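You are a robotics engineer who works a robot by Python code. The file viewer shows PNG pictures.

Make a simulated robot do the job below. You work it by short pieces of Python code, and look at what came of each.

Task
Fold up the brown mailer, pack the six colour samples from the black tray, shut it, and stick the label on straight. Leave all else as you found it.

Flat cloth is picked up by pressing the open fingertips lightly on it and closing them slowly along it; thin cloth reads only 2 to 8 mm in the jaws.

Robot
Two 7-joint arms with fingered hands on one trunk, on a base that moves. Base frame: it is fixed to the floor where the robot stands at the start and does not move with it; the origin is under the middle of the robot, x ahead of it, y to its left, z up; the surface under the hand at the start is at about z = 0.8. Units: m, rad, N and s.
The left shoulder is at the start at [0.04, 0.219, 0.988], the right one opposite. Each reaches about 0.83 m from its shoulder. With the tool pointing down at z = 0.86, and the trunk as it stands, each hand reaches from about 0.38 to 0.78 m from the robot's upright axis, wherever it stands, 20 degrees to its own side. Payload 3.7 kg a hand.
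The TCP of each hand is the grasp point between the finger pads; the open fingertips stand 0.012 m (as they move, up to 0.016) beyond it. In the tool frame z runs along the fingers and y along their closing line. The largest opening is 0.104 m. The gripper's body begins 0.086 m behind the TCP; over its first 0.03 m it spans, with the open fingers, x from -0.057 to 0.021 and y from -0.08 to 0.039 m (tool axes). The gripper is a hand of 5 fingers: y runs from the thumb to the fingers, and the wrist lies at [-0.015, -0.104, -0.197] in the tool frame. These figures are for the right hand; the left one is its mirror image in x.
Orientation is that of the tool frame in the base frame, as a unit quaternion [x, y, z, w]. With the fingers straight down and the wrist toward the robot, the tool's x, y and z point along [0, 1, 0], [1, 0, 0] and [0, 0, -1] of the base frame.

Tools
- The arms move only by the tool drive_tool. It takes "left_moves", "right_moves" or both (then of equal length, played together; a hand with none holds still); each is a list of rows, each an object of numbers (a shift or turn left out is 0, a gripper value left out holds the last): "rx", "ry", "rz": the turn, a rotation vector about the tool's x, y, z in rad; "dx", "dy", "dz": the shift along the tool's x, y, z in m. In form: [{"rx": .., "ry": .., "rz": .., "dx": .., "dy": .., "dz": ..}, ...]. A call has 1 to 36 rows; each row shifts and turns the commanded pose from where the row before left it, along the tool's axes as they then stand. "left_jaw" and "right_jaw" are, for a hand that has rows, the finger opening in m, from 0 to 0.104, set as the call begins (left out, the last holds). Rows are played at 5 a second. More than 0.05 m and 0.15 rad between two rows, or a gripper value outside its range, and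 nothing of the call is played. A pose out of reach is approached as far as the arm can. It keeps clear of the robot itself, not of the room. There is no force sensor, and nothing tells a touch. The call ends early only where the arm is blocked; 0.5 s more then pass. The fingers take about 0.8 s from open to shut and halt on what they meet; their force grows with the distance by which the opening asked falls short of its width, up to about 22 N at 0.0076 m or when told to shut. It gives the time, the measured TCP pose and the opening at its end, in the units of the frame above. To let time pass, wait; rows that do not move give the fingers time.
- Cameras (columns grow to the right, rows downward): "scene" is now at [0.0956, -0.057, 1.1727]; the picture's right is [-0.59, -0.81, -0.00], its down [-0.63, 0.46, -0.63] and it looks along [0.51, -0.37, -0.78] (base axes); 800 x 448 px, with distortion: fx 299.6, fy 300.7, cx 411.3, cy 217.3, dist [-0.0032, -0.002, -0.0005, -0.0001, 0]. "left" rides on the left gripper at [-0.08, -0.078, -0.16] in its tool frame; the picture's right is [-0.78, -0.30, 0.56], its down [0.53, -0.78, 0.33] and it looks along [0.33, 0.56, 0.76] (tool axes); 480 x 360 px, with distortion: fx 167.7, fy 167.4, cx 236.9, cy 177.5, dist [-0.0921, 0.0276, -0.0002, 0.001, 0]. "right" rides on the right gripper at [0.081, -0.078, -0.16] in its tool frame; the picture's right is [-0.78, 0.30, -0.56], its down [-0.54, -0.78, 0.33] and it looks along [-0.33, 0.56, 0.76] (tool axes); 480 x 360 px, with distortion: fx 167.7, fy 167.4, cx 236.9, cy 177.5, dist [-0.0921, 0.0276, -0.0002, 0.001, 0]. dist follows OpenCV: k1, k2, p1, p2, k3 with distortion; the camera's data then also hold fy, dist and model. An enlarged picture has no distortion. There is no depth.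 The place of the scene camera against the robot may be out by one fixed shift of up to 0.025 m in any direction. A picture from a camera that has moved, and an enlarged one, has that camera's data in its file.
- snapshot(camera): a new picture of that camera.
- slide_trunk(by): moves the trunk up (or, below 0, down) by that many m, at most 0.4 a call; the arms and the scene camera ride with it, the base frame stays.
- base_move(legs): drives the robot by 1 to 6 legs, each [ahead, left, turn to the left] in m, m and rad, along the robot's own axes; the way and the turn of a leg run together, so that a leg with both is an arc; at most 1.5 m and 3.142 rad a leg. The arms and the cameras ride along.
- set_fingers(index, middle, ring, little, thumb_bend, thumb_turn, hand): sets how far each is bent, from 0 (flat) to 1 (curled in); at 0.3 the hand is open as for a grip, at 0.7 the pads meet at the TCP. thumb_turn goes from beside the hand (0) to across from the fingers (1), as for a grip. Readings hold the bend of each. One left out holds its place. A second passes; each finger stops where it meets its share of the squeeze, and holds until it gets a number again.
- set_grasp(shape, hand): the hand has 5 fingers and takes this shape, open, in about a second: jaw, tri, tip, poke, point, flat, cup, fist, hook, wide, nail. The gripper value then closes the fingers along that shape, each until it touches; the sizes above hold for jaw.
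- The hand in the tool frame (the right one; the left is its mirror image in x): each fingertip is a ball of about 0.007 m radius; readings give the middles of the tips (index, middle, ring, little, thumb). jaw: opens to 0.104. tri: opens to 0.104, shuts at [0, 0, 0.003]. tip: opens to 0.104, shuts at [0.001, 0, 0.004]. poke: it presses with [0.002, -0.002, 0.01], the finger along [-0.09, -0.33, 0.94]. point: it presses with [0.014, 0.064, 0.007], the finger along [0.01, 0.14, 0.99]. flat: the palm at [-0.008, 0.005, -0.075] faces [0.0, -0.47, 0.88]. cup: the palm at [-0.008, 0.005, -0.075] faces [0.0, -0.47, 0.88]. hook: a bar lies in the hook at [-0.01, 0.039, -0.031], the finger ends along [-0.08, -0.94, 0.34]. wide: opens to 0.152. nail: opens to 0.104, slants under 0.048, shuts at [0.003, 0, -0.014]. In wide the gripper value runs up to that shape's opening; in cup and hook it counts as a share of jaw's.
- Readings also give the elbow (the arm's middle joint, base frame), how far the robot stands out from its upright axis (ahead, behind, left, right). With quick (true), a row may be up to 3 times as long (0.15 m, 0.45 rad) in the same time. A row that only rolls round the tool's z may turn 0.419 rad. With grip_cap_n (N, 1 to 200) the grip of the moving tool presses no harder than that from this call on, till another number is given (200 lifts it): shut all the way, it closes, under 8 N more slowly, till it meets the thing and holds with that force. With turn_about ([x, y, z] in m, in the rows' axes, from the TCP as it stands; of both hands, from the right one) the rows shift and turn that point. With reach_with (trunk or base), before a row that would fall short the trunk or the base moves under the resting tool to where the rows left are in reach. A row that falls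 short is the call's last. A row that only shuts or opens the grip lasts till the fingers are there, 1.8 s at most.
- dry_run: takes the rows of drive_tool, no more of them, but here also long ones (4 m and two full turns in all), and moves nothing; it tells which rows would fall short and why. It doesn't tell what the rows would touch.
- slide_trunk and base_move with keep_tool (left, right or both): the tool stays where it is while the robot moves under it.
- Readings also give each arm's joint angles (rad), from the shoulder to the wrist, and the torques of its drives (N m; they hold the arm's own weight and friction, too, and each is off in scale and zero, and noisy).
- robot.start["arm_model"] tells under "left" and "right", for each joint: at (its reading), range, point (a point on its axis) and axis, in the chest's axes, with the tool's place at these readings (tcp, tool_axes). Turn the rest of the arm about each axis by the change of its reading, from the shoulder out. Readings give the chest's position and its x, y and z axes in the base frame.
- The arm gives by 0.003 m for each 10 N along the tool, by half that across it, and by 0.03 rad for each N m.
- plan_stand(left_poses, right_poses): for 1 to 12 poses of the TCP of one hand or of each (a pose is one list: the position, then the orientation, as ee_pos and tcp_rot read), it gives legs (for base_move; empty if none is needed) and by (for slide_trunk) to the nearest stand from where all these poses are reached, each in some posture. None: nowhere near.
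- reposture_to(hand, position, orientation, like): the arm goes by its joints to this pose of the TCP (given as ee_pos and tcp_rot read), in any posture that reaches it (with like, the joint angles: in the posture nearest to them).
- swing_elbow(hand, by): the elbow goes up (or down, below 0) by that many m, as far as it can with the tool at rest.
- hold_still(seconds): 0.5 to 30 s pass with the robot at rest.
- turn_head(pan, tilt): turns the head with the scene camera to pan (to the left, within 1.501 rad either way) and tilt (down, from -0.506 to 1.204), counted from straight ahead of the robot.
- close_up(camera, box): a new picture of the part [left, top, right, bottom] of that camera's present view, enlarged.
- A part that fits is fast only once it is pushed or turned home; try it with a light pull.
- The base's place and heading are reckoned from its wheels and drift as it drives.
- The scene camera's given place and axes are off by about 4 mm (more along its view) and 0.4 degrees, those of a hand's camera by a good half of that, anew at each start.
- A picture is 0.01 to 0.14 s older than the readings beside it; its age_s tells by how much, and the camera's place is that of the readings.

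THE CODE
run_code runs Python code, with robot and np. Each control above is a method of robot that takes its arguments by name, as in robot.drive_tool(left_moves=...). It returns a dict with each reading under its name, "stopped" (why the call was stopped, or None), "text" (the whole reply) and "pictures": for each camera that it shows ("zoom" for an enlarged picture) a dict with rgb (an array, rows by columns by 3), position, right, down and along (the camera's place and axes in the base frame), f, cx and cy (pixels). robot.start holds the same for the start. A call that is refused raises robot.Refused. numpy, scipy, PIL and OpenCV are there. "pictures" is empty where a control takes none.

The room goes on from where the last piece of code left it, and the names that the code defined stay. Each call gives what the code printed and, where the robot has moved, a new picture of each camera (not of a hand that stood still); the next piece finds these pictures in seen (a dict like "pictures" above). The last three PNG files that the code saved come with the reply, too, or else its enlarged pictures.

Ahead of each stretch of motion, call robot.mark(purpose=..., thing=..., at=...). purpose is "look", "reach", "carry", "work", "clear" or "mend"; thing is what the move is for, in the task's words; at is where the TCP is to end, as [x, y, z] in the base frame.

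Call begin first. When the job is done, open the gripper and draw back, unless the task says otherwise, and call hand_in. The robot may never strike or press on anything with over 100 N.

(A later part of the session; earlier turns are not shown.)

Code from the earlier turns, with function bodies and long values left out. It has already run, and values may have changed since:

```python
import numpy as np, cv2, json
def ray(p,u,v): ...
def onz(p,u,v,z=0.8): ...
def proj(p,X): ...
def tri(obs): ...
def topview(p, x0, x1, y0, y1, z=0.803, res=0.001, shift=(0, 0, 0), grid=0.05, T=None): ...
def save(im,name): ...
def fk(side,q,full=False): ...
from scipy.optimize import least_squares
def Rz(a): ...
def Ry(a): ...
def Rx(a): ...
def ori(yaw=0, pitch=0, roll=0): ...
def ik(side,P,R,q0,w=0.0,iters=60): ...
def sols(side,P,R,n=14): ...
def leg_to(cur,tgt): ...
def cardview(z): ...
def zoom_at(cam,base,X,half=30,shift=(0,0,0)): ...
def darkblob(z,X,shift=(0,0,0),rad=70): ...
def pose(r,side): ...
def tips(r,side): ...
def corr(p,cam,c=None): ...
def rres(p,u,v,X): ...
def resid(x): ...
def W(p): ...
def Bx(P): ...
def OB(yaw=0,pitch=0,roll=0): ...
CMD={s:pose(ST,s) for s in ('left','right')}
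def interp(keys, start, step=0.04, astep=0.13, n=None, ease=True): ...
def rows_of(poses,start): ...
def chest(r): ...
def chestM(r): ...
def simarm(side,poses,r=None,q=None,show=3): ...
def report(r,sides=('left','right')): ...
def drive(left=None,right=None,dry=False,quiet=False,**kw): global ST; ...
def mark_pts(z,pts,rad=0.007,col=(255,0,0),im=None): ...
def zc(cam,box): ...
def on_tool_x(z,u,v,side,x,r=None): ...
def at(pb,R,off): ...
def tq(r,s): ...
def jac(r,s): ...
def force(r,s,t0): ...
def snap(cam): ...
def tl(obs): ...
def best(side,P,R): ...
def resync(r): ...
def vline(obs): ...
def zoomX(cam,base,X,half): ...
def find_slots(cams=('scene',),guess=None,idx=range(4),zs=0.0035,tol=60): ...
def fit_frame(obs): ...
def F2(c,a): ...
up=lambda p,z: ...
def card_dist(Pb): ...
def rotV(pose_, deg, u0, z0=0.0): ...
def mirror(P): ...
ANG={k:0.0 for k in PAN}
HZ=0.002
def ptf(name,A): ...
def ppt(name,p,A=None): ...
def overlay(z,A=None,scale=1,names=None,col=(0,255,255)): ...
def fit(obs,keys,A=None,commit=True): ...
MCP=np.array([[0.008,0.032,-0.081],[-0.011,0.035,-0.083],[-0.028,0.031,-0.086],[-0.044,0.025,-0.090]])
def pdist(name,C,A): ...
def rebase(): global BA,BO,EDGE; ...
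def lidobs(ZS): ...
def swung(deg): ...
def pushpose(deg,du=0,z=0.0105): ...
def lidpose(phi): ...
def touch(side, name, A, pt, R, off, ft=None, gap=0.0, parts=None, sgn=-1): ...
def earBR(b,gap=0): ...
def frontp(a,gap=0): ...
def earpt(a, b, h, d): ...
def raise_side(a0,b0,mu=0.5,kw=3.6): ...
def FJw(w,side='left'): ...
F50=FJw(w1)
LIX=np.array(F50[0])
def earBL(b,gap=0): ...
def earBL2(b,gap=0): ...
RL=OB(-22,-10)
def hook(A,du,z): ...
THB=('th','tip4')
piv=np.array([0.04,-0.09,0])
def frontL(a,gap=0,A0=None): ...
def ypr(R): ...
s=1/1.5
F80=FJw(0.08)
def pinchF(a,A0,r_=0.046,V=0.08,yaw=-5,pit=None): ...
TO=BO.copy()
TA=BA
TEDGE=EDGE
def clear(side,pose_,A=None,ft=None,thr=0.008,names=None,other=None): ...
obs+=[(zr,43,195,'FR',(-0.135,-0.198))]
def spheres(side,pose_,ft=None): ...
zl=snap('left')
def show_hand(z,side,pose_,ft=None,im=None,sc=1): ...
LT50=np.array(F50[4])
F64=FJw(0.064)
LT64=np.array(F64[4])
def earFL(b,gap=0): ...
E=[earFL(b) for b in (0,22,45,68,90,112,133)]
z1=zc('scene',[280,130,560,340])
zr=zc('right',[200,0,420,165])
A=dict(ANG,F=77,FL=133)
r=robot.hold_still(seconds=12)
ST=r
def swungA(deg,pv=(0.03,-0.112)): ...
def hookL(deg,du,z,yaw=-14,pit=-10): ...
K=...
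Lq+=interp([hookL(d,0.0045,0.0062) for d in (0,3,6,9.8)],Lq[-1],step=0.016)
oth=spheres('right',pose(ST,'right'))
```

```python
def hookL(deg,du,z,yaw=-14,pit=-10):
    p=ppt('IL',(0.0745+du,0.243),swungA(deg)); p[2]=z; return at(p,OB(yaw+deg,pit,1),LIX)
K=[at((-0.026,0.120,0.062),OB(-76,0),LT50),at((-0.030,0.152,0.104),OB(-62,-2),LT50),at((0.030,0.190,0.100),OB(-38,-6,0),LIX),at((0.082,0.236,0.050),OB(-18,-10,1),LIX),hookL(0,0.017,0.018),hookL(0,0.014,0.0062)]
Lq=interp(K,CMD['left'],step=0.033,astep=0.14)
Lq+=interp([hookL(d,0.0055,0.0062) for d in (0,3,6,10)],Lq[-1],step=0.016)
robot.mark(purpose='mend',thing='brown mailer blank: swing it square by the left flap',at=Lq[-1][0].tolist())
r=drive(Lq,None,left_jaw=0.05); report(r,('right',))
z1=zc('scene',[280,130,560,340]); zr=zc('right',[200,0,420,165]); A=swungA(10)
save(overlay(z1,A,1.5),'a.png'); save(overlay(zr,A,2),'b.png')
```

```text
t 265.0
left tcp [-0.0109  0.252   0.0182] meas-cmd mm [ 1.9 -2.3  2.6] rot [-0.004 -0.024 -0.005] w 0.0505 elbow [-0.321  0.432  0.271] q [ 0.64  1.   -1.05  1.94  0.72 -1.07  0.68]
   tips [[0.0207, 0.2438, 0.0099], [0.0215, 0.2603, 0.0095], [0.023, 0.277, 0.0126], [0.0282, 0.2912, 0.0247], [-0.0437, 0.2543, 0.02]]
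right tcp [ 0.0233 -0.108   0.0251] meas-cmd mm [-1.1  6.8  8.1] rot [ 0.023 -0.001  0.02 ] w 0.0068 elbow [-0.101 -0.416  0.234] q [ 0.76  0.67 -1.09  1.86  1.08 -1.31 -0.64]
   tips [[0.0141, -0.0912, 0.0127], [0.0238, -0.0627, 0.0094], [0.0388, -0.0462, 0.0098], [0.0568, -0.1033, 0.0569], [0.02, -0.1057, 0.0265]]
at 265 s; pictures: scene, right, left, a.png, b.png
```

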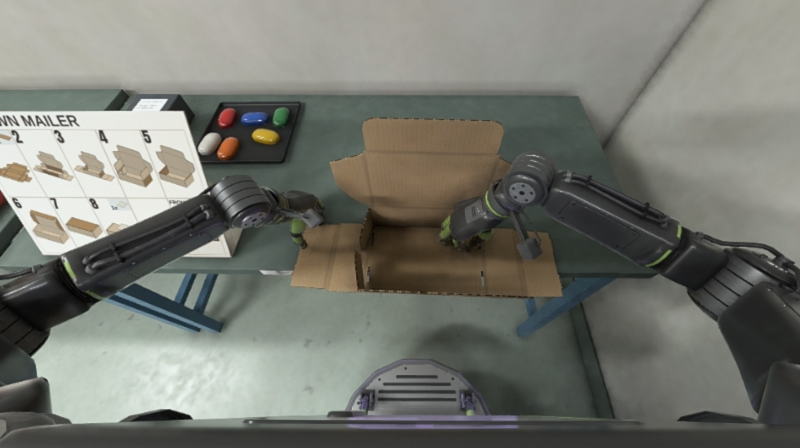

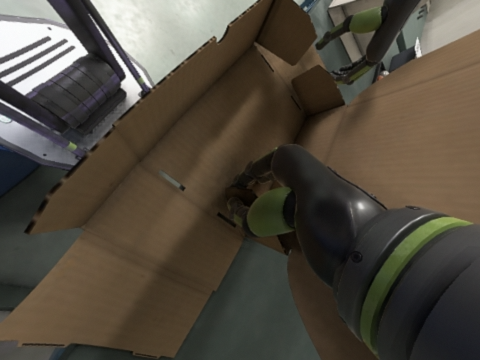

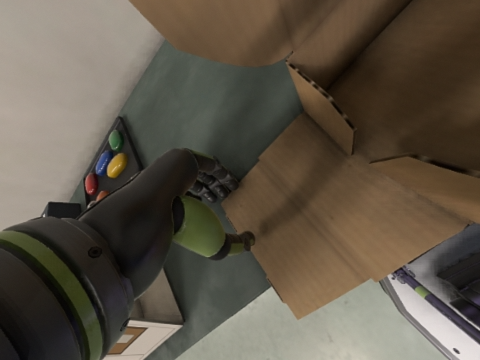

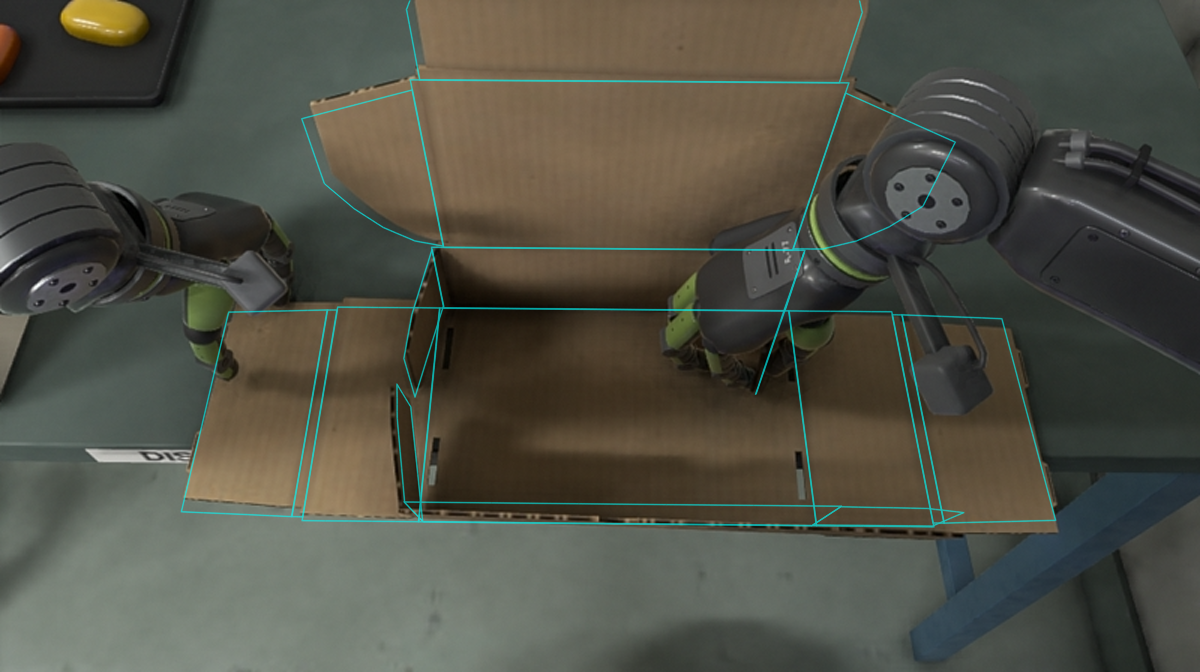

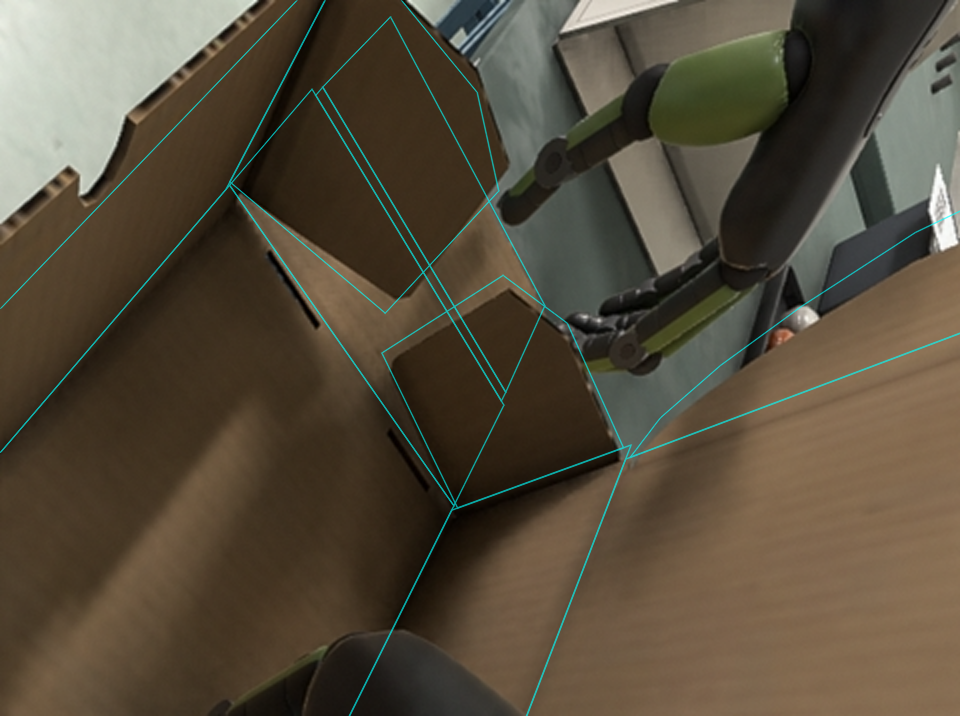

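```python
zl=corr(r['pictures']['left'],'left'); zrf=corr(r['pictures']['right'],'right')
obs=[(z1,1058*s,532*s,'IR',(-0.074,-0.278)),(z1,185*s,498*s,'IL',(-0.074,0.278)),(z1,310*s,104*s,'DL',(0.277,0.179)),(z1,418*s,65*s,'lid',(0.3065,0.115)),(z1,854*s,78*s,'lid',(0.3065,-0.115)),(z1,1008*s,328*s,'IR',(0.074,-0.278)),
 (z1,964*s,536*s,'FR',(-0.135,-0.198)),(z1,393*s,385*s,'FL',(-0.135,0.198)),(zrf,25,231,'FR',(-0.135,-0.198)),(zr,507/2,163/2,'FL',(-0.135,0.198)),(zr,478/2,68/2,'FL',(-0.148,0.173)),(zr,512/2,289/2,'BL',(0.134,0.198)),(zr,570/2,330/2,'BL',(0.147,0.173)),(zr,619/2,461/2,'BL',(0.15,0.123)),(zl,297,320,'IL',(-0.074,0.278)),(zl,288,60,'B',(0.1525,0.123))]
A=fit(obs,['x','y','yaw','F','B','lid','FL','BL'],swungA(8.5),commit=True); rebase()
save(overlay(z1,ANG,1.5),'a.png'); save(overlay(zr,ANG,2),'b.png'); save(overlay(zl,ANG,2),'c.png')
print([Bx(TO+Rz(TA)@np.array([TEDGE,v,0])).round(4) for v in (-0.28,0,0.28)])
for n,p in (('FL',(-0.148,0.173)),('FL',(-0.135,0.198)),('FL',(-0.082,0.198)),('BL',(0.147,0.173)),('BL',(0.082,0.198))): print(n,ppt(n,p).round(4))
```

```text
Traceback (most recent call last):
  File "code106", line 1, in <module>
    zl=corr(r['pictures']['left'],'left'); zrf=corr(r['pictures']['right'],'right')
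            ~~~~~~~~~~~~~^^^^^^^^
KeyError: 'left'
at 265 s; pictures: none, as the robot has not moved
```

```python
zl=snap('left'); zrf=snap('right')
obs=[(z1,1058*s,532*s,'IR',(-0.074,-0.278)),(z1,185*s,498*s,'IL',(-0.074,0.278)),(z1,310*s,104*s,'DL',(0.277,0.179)),(z1,418*s,65*s,'lid',(0.3065,0.115)),(z1,854*s,78*s,'lid',(0.3065,-0.115)),(z1,1008*s,328*s,'IR',(0.074,-0.278)),
 (z1,964*s,536*s,'FR',(-0.135,-0.198)),(z1,393*s,385*s,'FL',(-0.135,0.198)),(zrf,25,231,'FR',(-0.135,-0.198)),(zr,507/2,163/2,'FL',(-0.135,0.198)),(zr,478/2,68/2,'FL',(-0.148,0.173)),(zr,512/2,289/2,'BL',(0.134,0.198)),(zr,570/2,330/2,'BL',(0.147,0.173)),(zr,619/2,461/2,'BL',(0.15,0.123)),(zl,297,320,'IL',(-0.074,0.278)),(zl,288,60,'B',(0.1525,0.123))]
A=fit(obs,['x','y','yaw','F','B','lid','FL','BL'],swungA(8.5),commit=True); rebase()
save(overlay(z1,ANG,1.5),'a.png'); save(overlay(zr,ANG,2),'b.png'); save(overlay(zl,ANG,2),'c.png')
print([Bx(TO+Rz(TA)@np.array([TEDGE,v,0])).round(4) for v in (-0.28,0,0.28)])
for n,p in (('FL',(-0.148,0.173)),('FL',(-0.135,0.198)),('FL',(-0.082,0.198)),('BL',(0.147,0.173)),('BL',(0.082,0.198))): print(n,ppt(n,p).round(4))
```

```text
{'x': -0.0188, 'y': -0.0081, 'yaw': 8.2, 'F': 73.2, 'B': 88.3, 'lid': -1.2, 'FL': 79.8, 'BL': 77.1} res mm [1.2 1.6 0.9 0.7 0.6 0.7 1.  0.7 3.7 1.4 1.4 2.  1.1 1.5 0.8 2.3]
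frame [ 0.2038 -0.2491  0.8   ] -9.111497371523566 edge -0.033928264619185085
[array([-0.0288, -0.2785,  0.    ]), array([-0.0328,  0.0015,  0.    ]), array([-0.0367,  0.2815,  0.    ])]
FL [-0.0518  0.1319  0.0823]
FL [-0.0245  0.1363  0.0769]
FL [-0.0092  0.1363  0.0262]
BL [0.0323 0.1341 0.0714]
BL [0.006  0.1397 0.0072]
at 265 s; pictures: a.png, b.png, c.png
```

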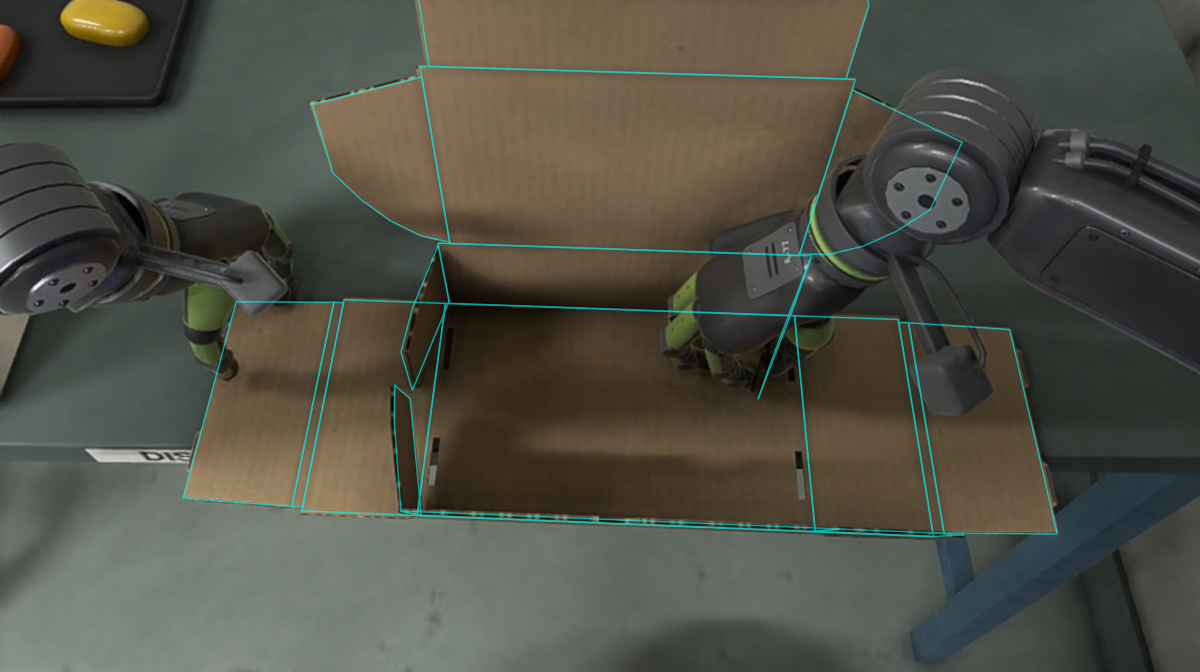

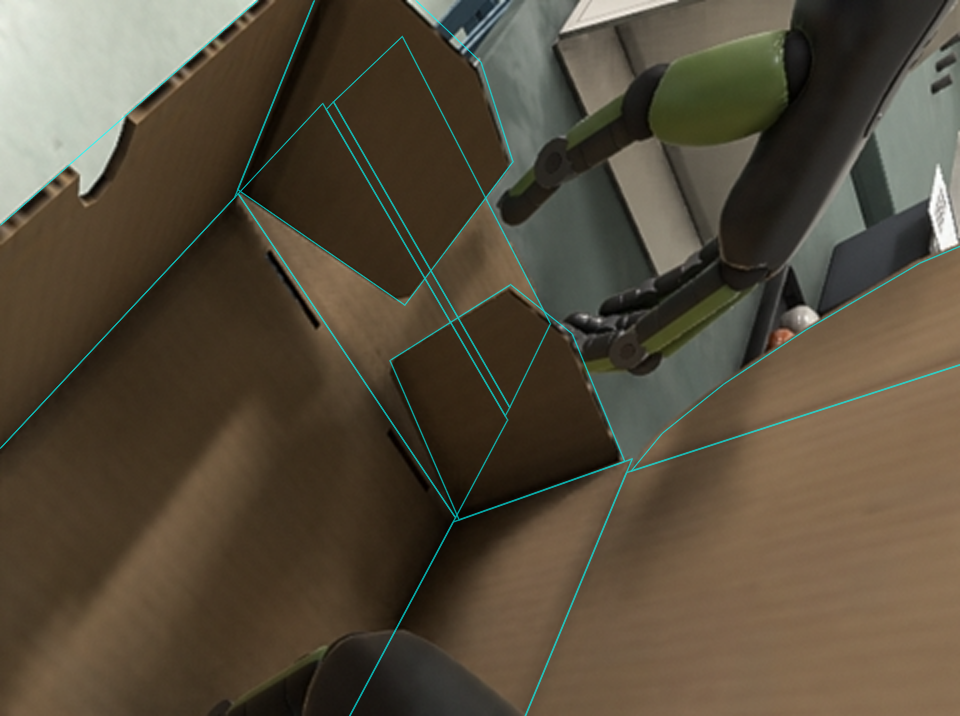

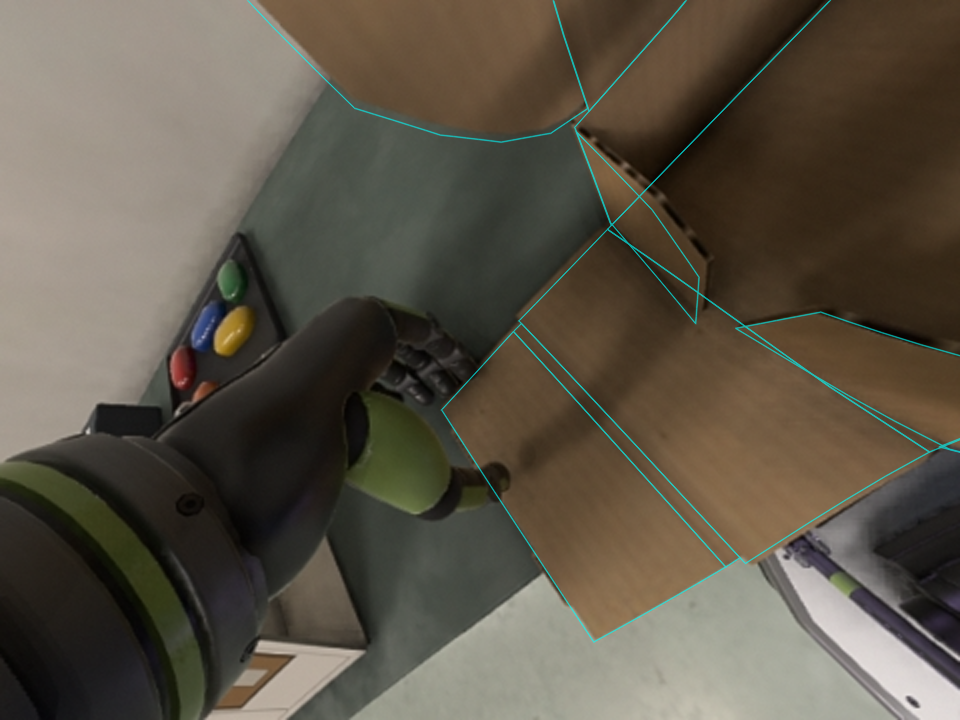

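```python
ANG['BL']=80
print(MCP,HZ)
def flap_state(s_,OL,mx):
    # frictionless push at distance s_ along the flap; returns TL, IL (elastic-plastic, equal creases)
    TL,IL=0.4*mx[0],0.4*mx[1]
    if s_>0.081:
        r_=s_-0.081
        for _ in range(50):
            F=0.6*OL/(r_+0.007*np.cos(np.radians(IL))+0.074*np.cos(np.radians(TL+IL)))
            def inv(M,m): return M/0.6 if M/0.6>m else 0.4*m+M
            TL=0.5*TL+0.5*inv(F*(r_+0.007*np.cos(np.radians(IL))),mx[0]); IL=0.5*IL+0.5*inv(F*r_,mx[1])
    return TL,IL
mx=[0,0]; LIFT=[]
for s_,OL,pit,rol,yaw in [(0.130,0,50,-18,0),(0.130,10,50,-20,0),(0.128,20,50,-22,0),(0.124,31,50,-24,0),(0.114,43,50,-24,0),(0.100,56,49,-22,0),(0.086,69,48,-18,0),(0.070,81,46,-12,2),(0.060,90.5,44,-6,4)]:
    TL,IL=flap_state(s_,OL,mx); mx=[max(mx[0],TL),max(mx[1],IL)]
    A=dict(ANG,OL=OL,TL=TL,IL=IL,FL=max(80,min(90,80+(OL-67)/2.3)),BL=max(80,min(90,80+OL/6)))
    n='IL' if s_>0.081 else 'OL'
    p=touch('left',n,A,(-0.060,0.126+s_),OB(yaw,pit,rol),LT50,F50,0,parts=THB); LIFT.append((p,A))
    print(s_,round(OL),round(TL),round(IL),'th',Bx(p[0]+p[1]@LT50).round(4),'ix',Bx(p[0]+p[1]@LIX).round(3),clear('left',p,A,F50,thr=0.012))
    C,r_,nm=spheres('left',p,F50); m=[i for i,x in enumerate(nm) if x[0]=='f' or x in('tip0','tip1','tip2','tip3')]
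    R_,t_=ptf('IL',A); Lc=(C[m]-t_)@R_; print('     fingers vs IL: min dist %.3f'%(pdist('IL',C[m],A)-r_[m]).min(),'side',Lc[:,2].min().round(3),Lc[:,2].max().round(3))
```

```text
[[ 0.008  0.032 -0.081]
 [-0.011  0.035 -0.083]
 [-0.028  0.031 -0.086]
 [-0.044  0.025 -0.09 ]] 0.002
0.13 0 0 0 th [-0.06    0.256  -0.0172] ix [-0.017  0.265  0.031] {'IL': ('th', 0), 'table': ('tip4', 16)}
     fingers vs IL: min dist 0.016 side 0.021 0.072
0.13 10 4 4 th [-0.06    0.2577  0.0151] ix [-0.017  0.269  0.063] {'IL': ('th', 0), 'table': ('tip4', 20)}
     fingers vs IL: min dist 0.014 side 0.004 0.061
0.128 20 9 8 th [-0.06    0.2484  0.0464] ix [-0.017  0.261  0.094] {'IL': ('th', 0)}
     fingers vs IL: min dist 0.014 side -0.019 0.041
0.124 31 13 11 th [-0.06    0.2285  0.0738] ix [-0.017  0.243  0.121] {'IL': ('th', 0)}
     fingers vs IL: min dist 0.011 side -0.042 0.013
0.114 43 16 14 th [-0.06    0.2028  0.0872] ix [-0.017  0.217  0.134] {'IL': ('th', 0)}
     fingers vs IL: min dist 0.007 side -0.065 -0.01
0.1 56 16 13 th [-0.06    0.1804  0.0881] ix [-0.016  0.193  0.135] {'IL': ('tip4', 0)}
     fingers vs IL: min dist 0.009 side -0.078 -0.017
0.086 69 13 8 th [-0.06    0.1627  0.083 ] ix [-0.015  0.172  0.13 ] {'OL': ('tip4', 7), 'TL': ('tip4', 1), 'IL': ('tip4', 0)}
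     fingers vs IL: min dist 0.010 side -0.08 -0.018
0.07 81 7 5 th [-0.06    0.1474  0.0695] ix [-0.014  0.153  0.115] {'OL': ('th', 0), 'TL': ('th', 0), 'IL': ('th', 1)}
     fingers vs IL: min dist 0.008 side -0.075 -0.016
0.06 90 7 5 th [-0.06    0.137   0.0621] ix [-0.012  0.139  0.107] {'F': ('th', 10), 'FL': ('th', 2), 'OL': ('th', 0), 'TL': ('th', 1), 'IL': ('th', 3)}
     fingers vs IL: min dist 0.011 side -0.079 -0.019
at 265 s; pictures: none, as the robot has not moved
```

```python
th0=Bx(CMD['left'][0]+CMD['left'][1]@LT50); print(th0,ypr(CMD['left'][1]))
K=[at(th0+np.array([-0.004,0,0.014]),OB(-10,-2,-2),LT50),at((-0.065,0.258,0.030),OB(-5,24,-10),LT50),at((-0.098,0.257,0.006),OB(-2,40,-15),LT50),at((-0.096,0.256,-0.020),OB(0,48,-18),LT50),at((-0.064,0.256,-0.023),OB(0,50,-18),LT50)]
La=interp(K,CMD['left'],step=0.03,astep=0.14)
Lb=interp([p for p,A in LIFT],La[-1],step=0.02,astep=0.1)
for i,p in enumerate(La): print(i,'ix',Bx(p[0]+p[1]@LIX).round(3),'th',Bx(p[0]+p[1]@LT50).round(3),ypr(p[1]),clear('left',p,ANG,F50,thr=0.012))
print(len(La),len(Lb)); simarm('left',La+Lb,show=2); drive(La+Lb,None,dry=True)
```

```text
[0.0111 0.2657 0.0191] [-12.2 -10.    1. ]
0 ix [0.071 0.247 0.017] th [0.009 0.266 0.025] [-11.1  -6.4  -0.3] {'IL': ('tip1', 6), 'table': ('tip1', 9)}
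1 ix [0.062 0.249 0.033] th [-0.001  0.265  0.033] [-9.3  1.  -2.8] {}
2 ix [0.041 0.249 0.04 ] th [-0.022  0.263  0.032] [-7.6  8.4 -4.9] {}
3 ix [0.019 0.25  0.048] th [-0.043  0.261  0.031] [-6.2 15.8 -7.2] {}
4 ix [-0.003  0.251  0.055] th [-0.063  0.258  0.03 ] [-5.1 23.2 -9.7] {}
5 ix [-0.022  0.255  0.052] th [-0.079  0.258  0.02 ] [ -3.6  30.5 -11.9] {'IL': ('tip4', 9)}
6 ix [-0.041  0.259  0.048] th [-0.094  0.257  0.009] [ -2.3  37.8 -14.3] {'IL': ('tip4', 11)}
7 ix [-0.05   0.263  0.035] th [-0.097  0.256 -0.01 ] [ -0.7  44.8 -16.8] {}
8 ix [-0.036  0.265  0.026] th [-0.079  0.256 -0.022] [ -0.  49. -18.] {'IL': ('tip1', 11), 'table': ('tip2', 11)}
9 ix [-0.021  0.265  0.025] th [-0.064  0.256 -0.023] [  0.  50. -18.] {'IL': ('th', 7), 'table': ('tip2', 10)}
10 13
left 0 err 0.0000 marg 0.54 elbow [-0.248  0.489  0.275] card 0.155 [ 0.61  1.03 -1.03  1.98  0.69 -1.03  0.73]
left 2 err 0.0002 marg 0.33 elbow [-0.309  0.515  0.296] card 0.159 [ 0.32  1.21 -0.93  2.19  0.25 -0.78  1.14]
left 4 err 0.0000 marg 0.23 elbow [-0.363  0.522  0.309] card 0.169 [-0.17  1.28 -0.75  2.29 -0.56 -0.71  1.79]
left 6 err 0.0000 marg 0.34 elbow [-0.413  0.503  0.281] card 0.173 [-0.49  1.14 -0.68  2.17 -1.31 -0.84  2.32]
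left 8 err 0.0000 marg 0.41 elbow [-0.433  0.465  0.227] card 0.165 [-0.46  0.93 -0.71  1.93 -1.66 -0.94  2.59]
left 10 err 0.0000 marg 0.43 elbow [-0.426  0.463  0.222] card 0.160 [-0.42  0.91 -0.7   1.92 -1.64 -0.91  2.58]
left 12 err 0.0000 marg 0.45 elbow [-0.427  0.478  0.243] card 0.165 [-0.46  0.99 -0.65  2.06 -1.54 -0.92  2.53]
left 14 err 0.0000 marg 0.32 elbow [-0.427  0.484  0.252] card 0.184 [-0.49  1.02 -0.62  2.19 -1.45 -0.92  2.45]
left 16 err 0.0000 marg 0.22 elbow [-0.429  0.476  0.24 ] card 0.213 [-0.47  0.98 -0.63  2.29 -1.37 -0.93  2.3 ]
left 18 err 0.0000 marg 0.18 elbow [-0.43   0.453  0.211] card 0.247 [-0.41  0.87 -0.69  2.34 -1.3  -0.92  2.07]
left 20 err 0.0000 marg 0.20 elbow [-0.427  0.416  0.175] card 0.275 [-0.34  0.72 -0.79  2.32 -1.25 -0.96  1.74]
left 22 err 0.0000 marg 0.22 elbow [-0.422  0.387  0.153] card 0.289 [-0.3   0.6  -0.85  2.29 -1.21 -1.03  1.5 ]
every row is in reach
left fingertips at the last pose, as now bent (base frame): [[0.212, -0.109, 0.907], [0.214, -0.092, 0.904], [0.214, -0.076, 0.905], [0.208, -0.059, 0.914], [0.165, -0.104, 0.861]]
at 265 s; pictures: scene
```

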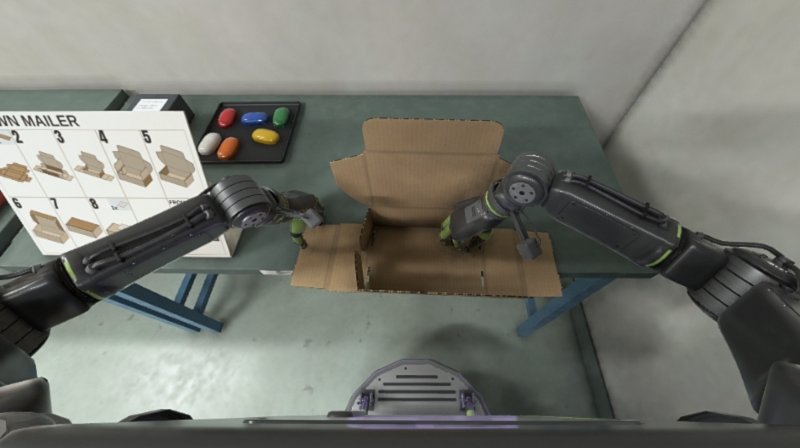

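```python
from scipy.optimize import brentq
FIX=lambda nm:[i for i,x in enumerate(nm) if x[0]=='f' or x in('tip0','tip1','tip2','tip3')]
def sdist(name,C,A):
    R_,t_=ptf(name,A); L=(C-t_)@R_; return -L[:,2]-0.00125,L     # signed: + on the outer (printed) side
def rollpose(T,A,r_,roll,ft,side='left',x0=(0,35),pan='IL'):
    LT=np.array(ft[4]); sg=1 if side=='left' else -1
    def f(x):
        p=at(T,OB(x[0],x[1],roll),LT); C,rad,nm=spheres(side,p,ft); m=[nm.index('tip%d'%i) for i in range(3)]
        d,L=sdist(pan,C[m],A); d=d-rad[m]; w=np.exp(-d/0.001); w/=w.sum()
        return [1000*(w@d),1000*(w@(sg*L[:,1]-0.207)-r_)]
    o=least_squares(f,x0); return at(T,OB(o.x[0],o.x[1],roll),LT),o.cost
ROLL=[]
for T,F_,OL,ts,r_,rol in [((-0.060,0.137,0.057),73,90,20,0.030,-6),((-0.086,0.142,0.051),73,88,25,0.028,-4),((-0.108,0.133,0.046),73,87,30,0.028,0),((-0.106,0.112,0.045),74,87,40,0.030,4),((-0.0905,0.108,0.045),88,88,55,0.033,8),((-0.0905,0.108,0.045),88,89,72,0.036,10),((-0.0905,0.108,0.045),88,89,90,0.040,12),((-0.0905,0.108,0.045),88,89,108,0.042,15),((-0.0905,0.108,0.045),88,89,125,0.044,18)]:
    A=dict(ANG,F=F_,FL=90,BL=90,OL=OL,TL=ts*0.52,IL=ts*0.48)
    p,c=rollpose(T,A,r_,rol,F80); ROLL.append((p,A))
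    print(ts,'c %.2f'%c,ypr(p[1]),'ix',Bx(p[0]+p[1]@np.array(F80[0])).round(3),'mid',Bx(p[0]+p[1]@np.array(F80[1])).round(3),clear('left',p,A,F80,thr=0.008,other=spheres('right',pose(ST,'right'))))
q=simarm('left',La+Lb,show=100); Lc=interp([p for p,A in ROLL],Lb[-1],step=0.02,astep=0.12); simarm('left',Lc,q=q,show=2)
def dry_long(keys,side='left'):
    t=robot.dry_run(**{side+'_moves':rows_of(keys,CMD[side])})['text']; print(t.split('\n')[0])
dry_long((La+Lb)[::2]+[Lb[-1]]+Lc)
```

```text
20 c 0.00 [-11.1  37.5  -6. ] ix [0.015 0.122 0.114] mid [0.018 0.139 0.112] {'FL': ('tip4', 5), 'OL': ('tip4', 2), 'TL': ('th', 4), 'IL': ('tip0', 0)}
25 c 0.00 [-12.9  40.5  -4. ] ix [-0.015  0.124  0.112] mid [-0.011  0.14   0.11 ] {'OL': ('tip4', 7), 'IL': ('tip0', 0)}
30 c 0.00 [-3.3 44.4  0. ] ix [-0.04   0.123  0.111] mid [-0.038  0.14   0.111] {'IL': ('tip0', 0)}
40 c 0.00 [12.6 45.8  4. ] ix [-0.038  0.116  0.111] mid [-0.042  0.133  0.113] {'F': ('tip4', 5), 'IL': ('tip0', 0)}
55 c 0.00 [ 9.  44.2  8. ] ix [-0.02   0.104  0.109] mid [-0.022  0.121  0.111] {'F': ('tip4', 1), 'IL': ('tip0', 0)}
72 c 0.00 [-0.2 38.6 10. ] ix [-0.015  0.092  0.101] mid [-0.015  0.109  0.104] {'F': ('tip4', 1), 'IL': ('tip0', 0)}
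90 c 0.00 [-7.3 30.6 12. ] ix [-0.011  0.082  0.09 ] mid [-0.008  0.099  0.093] {'F': ('tip4', 1), 'IL': ('tip0', 0)}
108 c 0.00 [-17.1  19.5  15. ] ix [-0.008  0.068  0.073] mid [-0.004  0.084  0.077] {'F': ('tip4', 1), 'IL': ('tip1', 0)}
125 c 0.00 [-26.4   6.3  18. ] ix [-0.009  0.058  0.052] mid [-0.002  0.073  0.057] {'F': ('tip4', 1), 'IL': ('tip2', 0)}
left 0 err 0.0000 marg 0.54 elbow [-0.248  0.489  0.275] card 0.155 [ 0.61  1.03 -1.03  1.98  0.69 -1.03  0.73]
left 22 err 0.0000 marg 0.22 elbow [-0.422  0.387  0.153] card 0.289 [-0.3   0.6  -0.85  2.29 -1.21 -1.03  1.5 ]
left 0 err 0.0000 marg 0.20 elbow [-0.415  0.398  0.159] card 0.290 [-0.28  0.64 -0.84  2.31 -1.13 -0.99  1.47]
left 2 err 0.0000 marg 0.16 elbow [-0.379  0.441  0.186] card 0.294 [-0.16  0.81 -0.82  2.36 -0.79 -0.84  1.38]
left 4 err 0.0000 marg 0.16 elbow [-0.421  0.434  0.189] card 0.299 [-0.33  0.79 -0.82  2.36 -1.12 -0.84  1.48]
left 6 err 0.0000 marg 0.22 elbow [-0.455  0.372  0.155] card 0.312 [-0.41  0.55 -0.89  2.29 -1.39 -1.03  1.41]
left 8 err 0.0000 marg 0.31 elbow [-0.455  0.313  0.13 ] card 0.322 [-0.39  0.35 -0.92  2.2  -1.47 -1.14  1.26]
left 10 err 0.0000 marg 0.23 elbow [-0.437  0.333  0.13 ] card 0.328 [-0.33  0.42 -0.89  2.29 -1.17 -1.04  1.01]
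left 12 err 0.0000 marg 0.16 elbow [-0.406  0.341  0.126] card 0.334 [-0.22  0.44 -0.86  2.36 -0.77 -1.12  0.69]
left 14 err 0.0000 marg 0.14 elbow [-0.363  0.338  0.119] card 0.339 [-0.08  0.43 -0.86  2.37 -0.45 -1.3   0.44]
left 16 err 0.0000 marg 0.18 elbow [-0.331  0.325  0.115] card 0.342 [ 0.03  0.37 -0.87  2.34 -0.28 -1.47  0.29]
every row is in reach
at 265 s; pictures: scene
```

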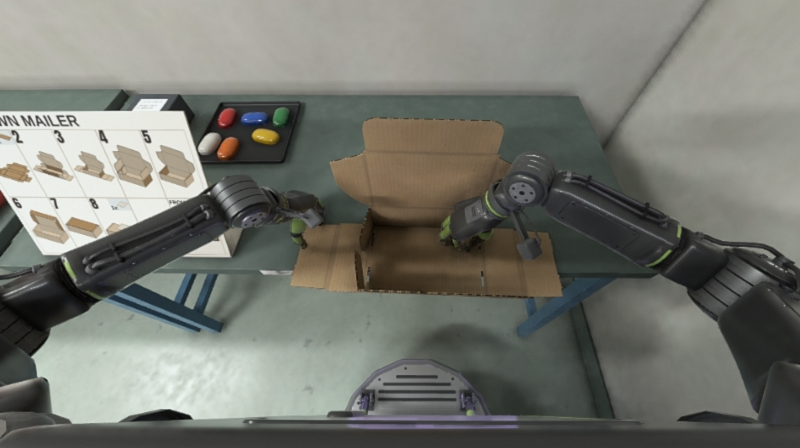

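```python
robot.mark(purpose='work',thing='left side wall of the brown mailer: raise it',at=Lb[-1][0].tolist())
r=drive(La+Lb,None); report(r,('right',))
z1=zc('scene',[280,130,560,340]); zr=zc('right',[200,0,420,165]); zl=snap('left'); A=LIFT[-1][1]
save(overlay(z1,A,1.5),'a.png'); save(overlay(zr,A,2),'b.png'); save(overlay(zl,A,2),'c.png')
```

```text
t 270.1
left tcp [-0.0416  0.1428  0.0859] meas-cmd mm [-3.5  1.7 -0.6] rot [-0.    -0.006 -0.008] w 0.0509 elbow [-0.415  0.396  0.159] q [-0.28  0.64 -0.88  2.3  -1.22 -1.06  1.54]
   tips [[-0.0161, 0.1409, 0.1063], [-0.0163, 0.157, 0.1046], [-0.0197, 0.1737, 0.1058], [-0.0288, 0.1888, 0.1133], [-0.0639, 0.1395, 0.0605]]
right tcp [ 0.0296 -0.1053  0.0274] meas-cmd mm [ 2.1  6.5 10.4] rot [ 0.019 -0.012  0.017] w 0.0057 elbow [-0.139 -0.392  0.234] q [ 0.76  0.67 -1.09  1.86  1.08 -1.31 -0.64]
   tips [[0.0236, -0.0836, 0.013], [0.0366, -0.0589, 0.0111], [0.054, -0.0464, 0.0121], [0.0616, -0.1062, 0.0594], [0.0272, -0.0984, 0.0275]]
at 270 s; pictures: scene, left, a.png, b.png, c.png
```

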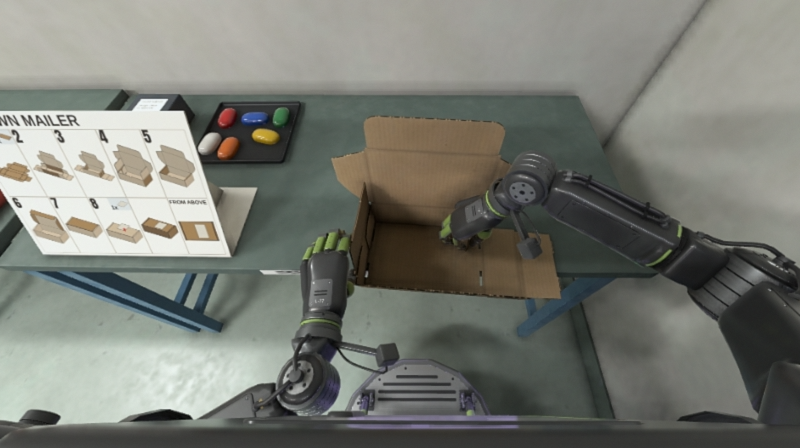

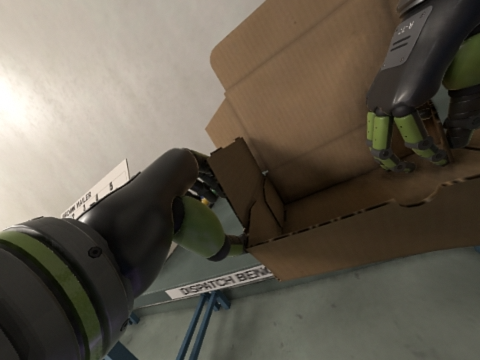

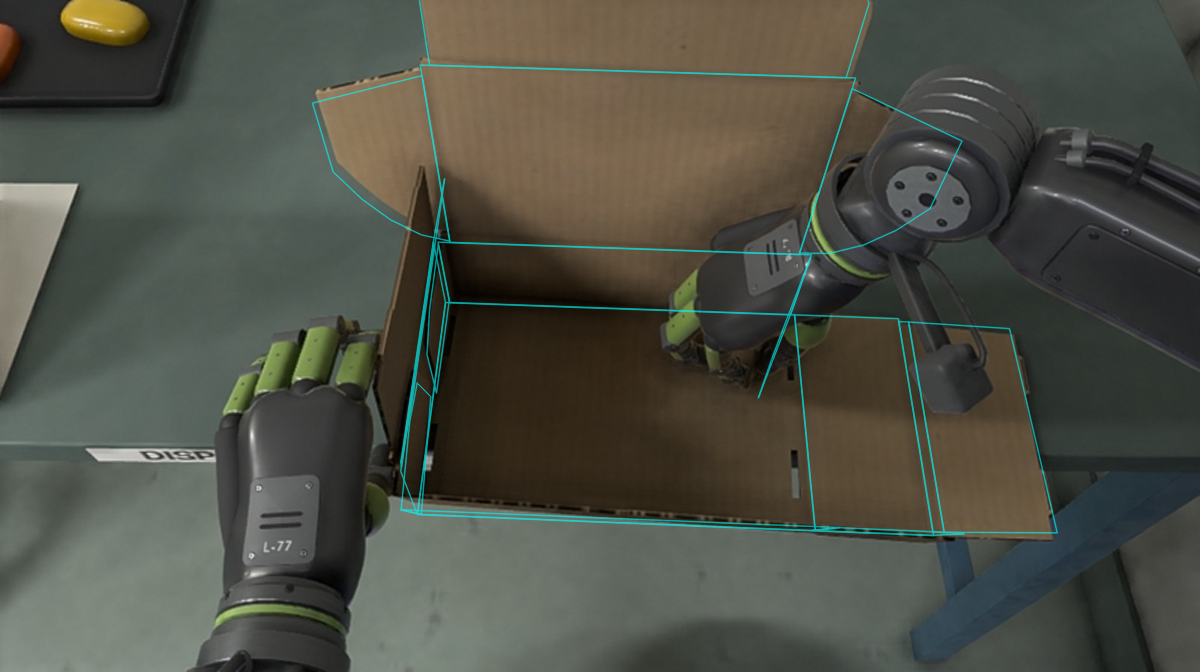

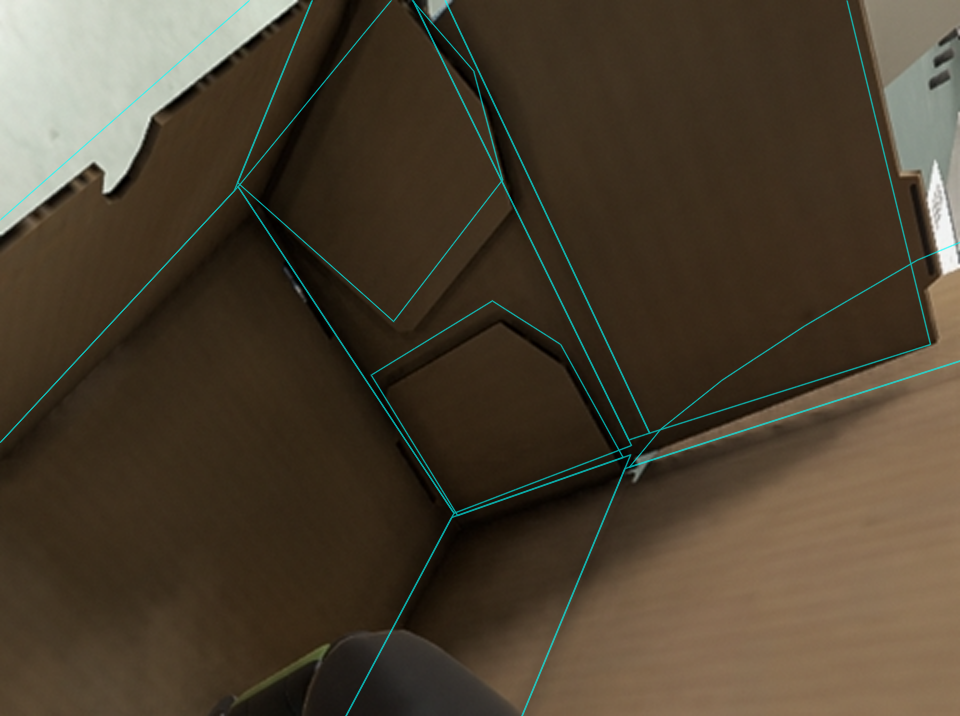

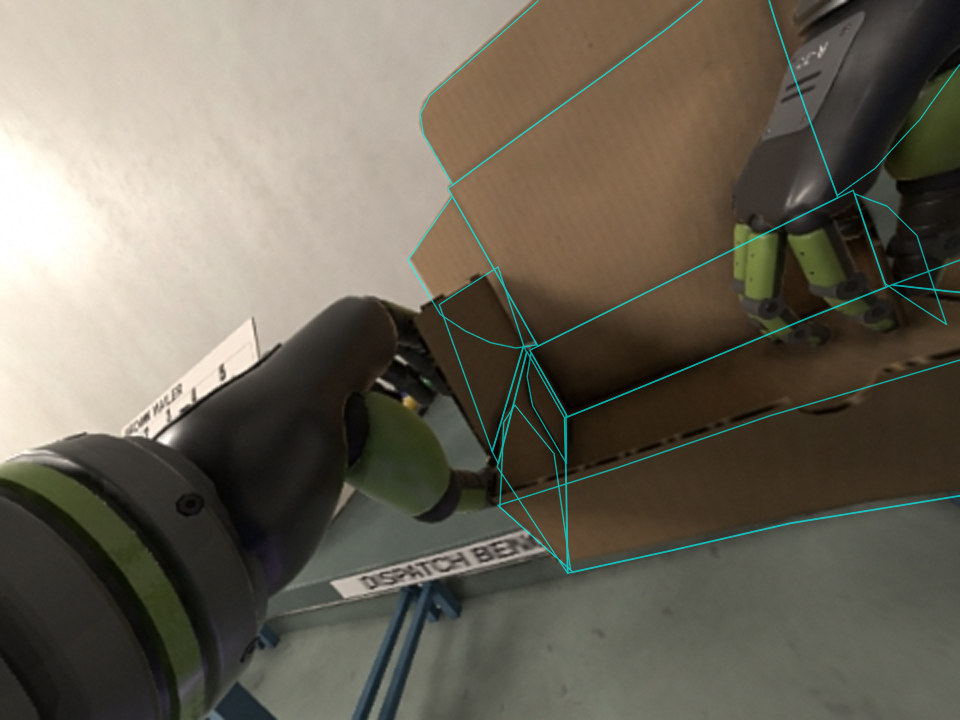

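```python
r=robot.hold_still(seconds=10); ST=r
z1=zc('scene',[280,130,560,340]); zs=zc('scene',[320,170,420,300]); zl=zc('left',[190,110,390,300]); zr=zc('right',[220,0,460,180])
save(cv2.resize(zs['rgb'],None,fx=1.5,fy=1.5),'a.png'); save(cv2.resize(zl['rgb'],None,fx=2,fy=2),'b.png'); save(cv2.resize(zr['rgb'],None,fx=2,fy=2),'c.png')
```

```text
at 280 s; pictures: scene, a.png, b.png, c.png
```

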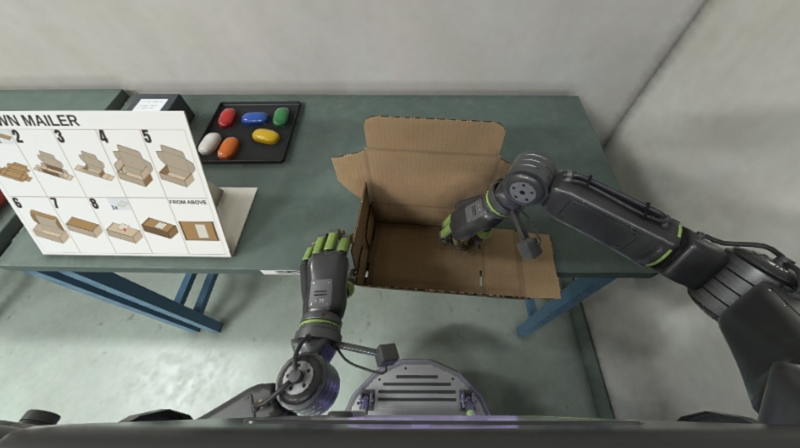

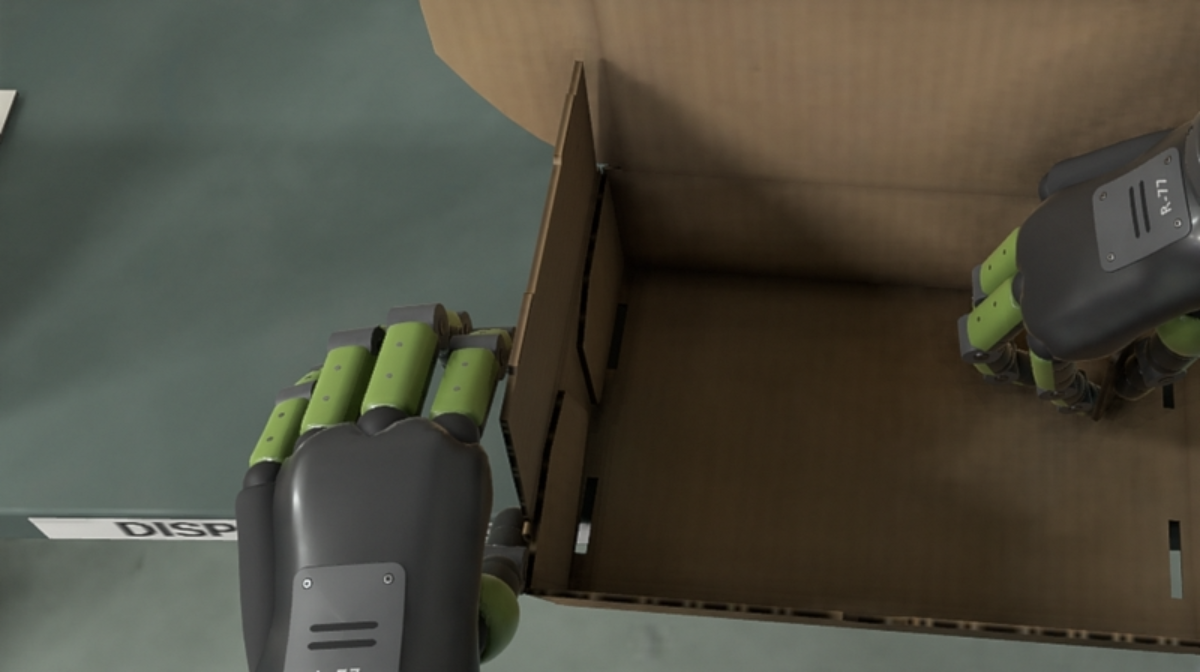

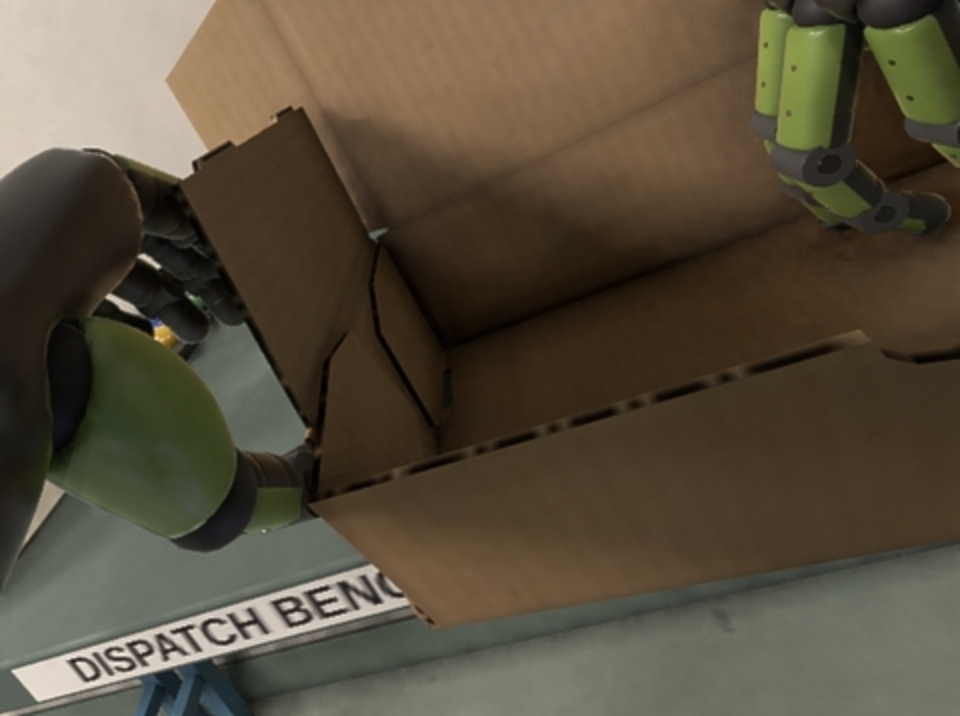

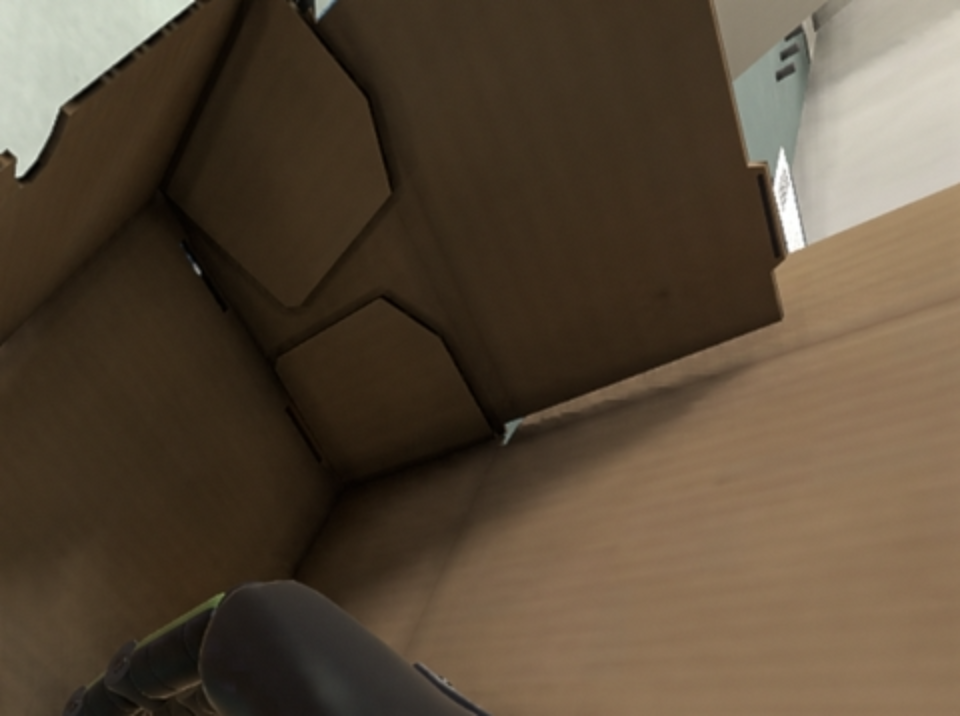

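```python
h=0.5
obs=[(z1,1053*s,540*s,'IR',(-0.074,-0.278)),(z1,316*s,91*s,'DL',(0.277,0.179)),(z1,424*s,57*s,'lid',(0.3065,0.115)),
(zl,181*h,184*h,'IL',(-0.074,0.278)),(zl,303*h,108*h,'IL',(0.074,0.278)),(zl,311*h,505*h,'F',(-0.1525,0.123)),(zl,434*h,628*h,'F',(-0.079,0.123)),(zl,347*h,335*h,'FL',(-0.135,0.198)),(zl,166*h,80*h,'DL',(0.277,0.179)),
(zs,579*s,63*s,'IL',(0.074,0.278)),(zs,503*s,418*s,'IL',(-0.074,0.278)),(zs,528*s,594*s,'F',(-0.1525,0.123)),(zs,1175*s,559*s,'base',(-0.042,-0.1194)),(zs,587*s,515*s,'base',(-0.042,0.1194)),
(zr,391*h,192*h,'FL',(-0.135,0.198)),(zr,369*h,103*h,'FL',(-0.148,0.173)),(zr,381*h,297*h,'BL',(0.134,0.198)),(zr,441*h,338*h,'BL',(0.147,0.173)),(zr,781*h,320*h,'IL',(0.074,0.278))]
A=fit(obs,['x','y','yaw','F','B','lid','FL','BL','OL','IL'],dict(ANG,OL=88,TL=3,IL=3,FL=89,BL=89),commit=True); rebase()
save(overlay(zs,ANG,1.5),'a.png'); save(show_hand(zl,'left',pose(ST,'left'),None,overlay(zl,ANG,2),2),'b.png'); save(overlay(zr,ANG,2),'c.png')
report(ST); print(clear('left',pose(ST,'left'),ANG,None,thr=0.012))
for n,p in (('FL',(-0.148,0.173)),('BL',(0.147,0.173)),('OL',(0,0.2))): print(n,ppt(n,p).round(4))
```

```text
{'x': 0.0041, 'y': 0.0018, 'yaw': -1.9, 'F': 74.0, 'B': 88.5, 'lid': -0.6, 'FL': 90.5, 'BL': 92.9, 'OL': 82.9, 'IL': 15.8} res mm [0.9 0.6 0.5 1.1 0.6 2.7 2.7 1.9 0.9 0.1 2.6 1.7 0.6 0.8 1.1 2.7 0.4 0.7 0.9]
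frame [ 0.2082 -0.248   0.8   ] -11.029021049386285 edge -0.03802909263380029
left tcp [-0.0507  0.1396  0.0858] meas-cmd mm [-3.9  1.7 -0.7] rot [-0.003 -0.008 -0.011] w 0.0497 elbow [-0.434  0.381  0.158] q [-0.28  0.65 -0.88  2.3  -1.22 -1.06  1.54]
   tips [[-0.0253, 0.1385, 0.1063], [-0.0259, 0.1546, 0.1045], [-0.0298, 0.1711, 0.1057], [-0.0394, 0.186, 0.1131], [-0.0723, 0.1353, 0.0604]]
right tcp [ 0.0291 -0.1063  0.0274] meas-cmd mm [ 1.9  6.4 10.4] rot [ 0.02  -0.011  0.017] w 0.0057 elbow [-0.13  -0.398  0.234] q [ 0.76  0.67 -1.09  1.86  1.08 -1.31 -0.64]
   tips [[0.0224, -0.0848, 0.013], [0.0345, -0.0597, 0.0111], [0.0515, -0.0466, 0.0121], [0.0611, -0.1061, 0.0594], [0.0264, -0.0995, 0.0275]]
{'F': ('th', 2), 'FL': ('th', 0), 'OL': ('tip4', -7), 'TL': ('th', 1), 'IL': ('tip0', 0)}
FL [-0.05    0.1226  0.0821]
BL [0.0308 0.1205 0.0713]
OL [0.     0.1351 0.0754]
at 280 s; pictures: a.png, b.png, c.png
```

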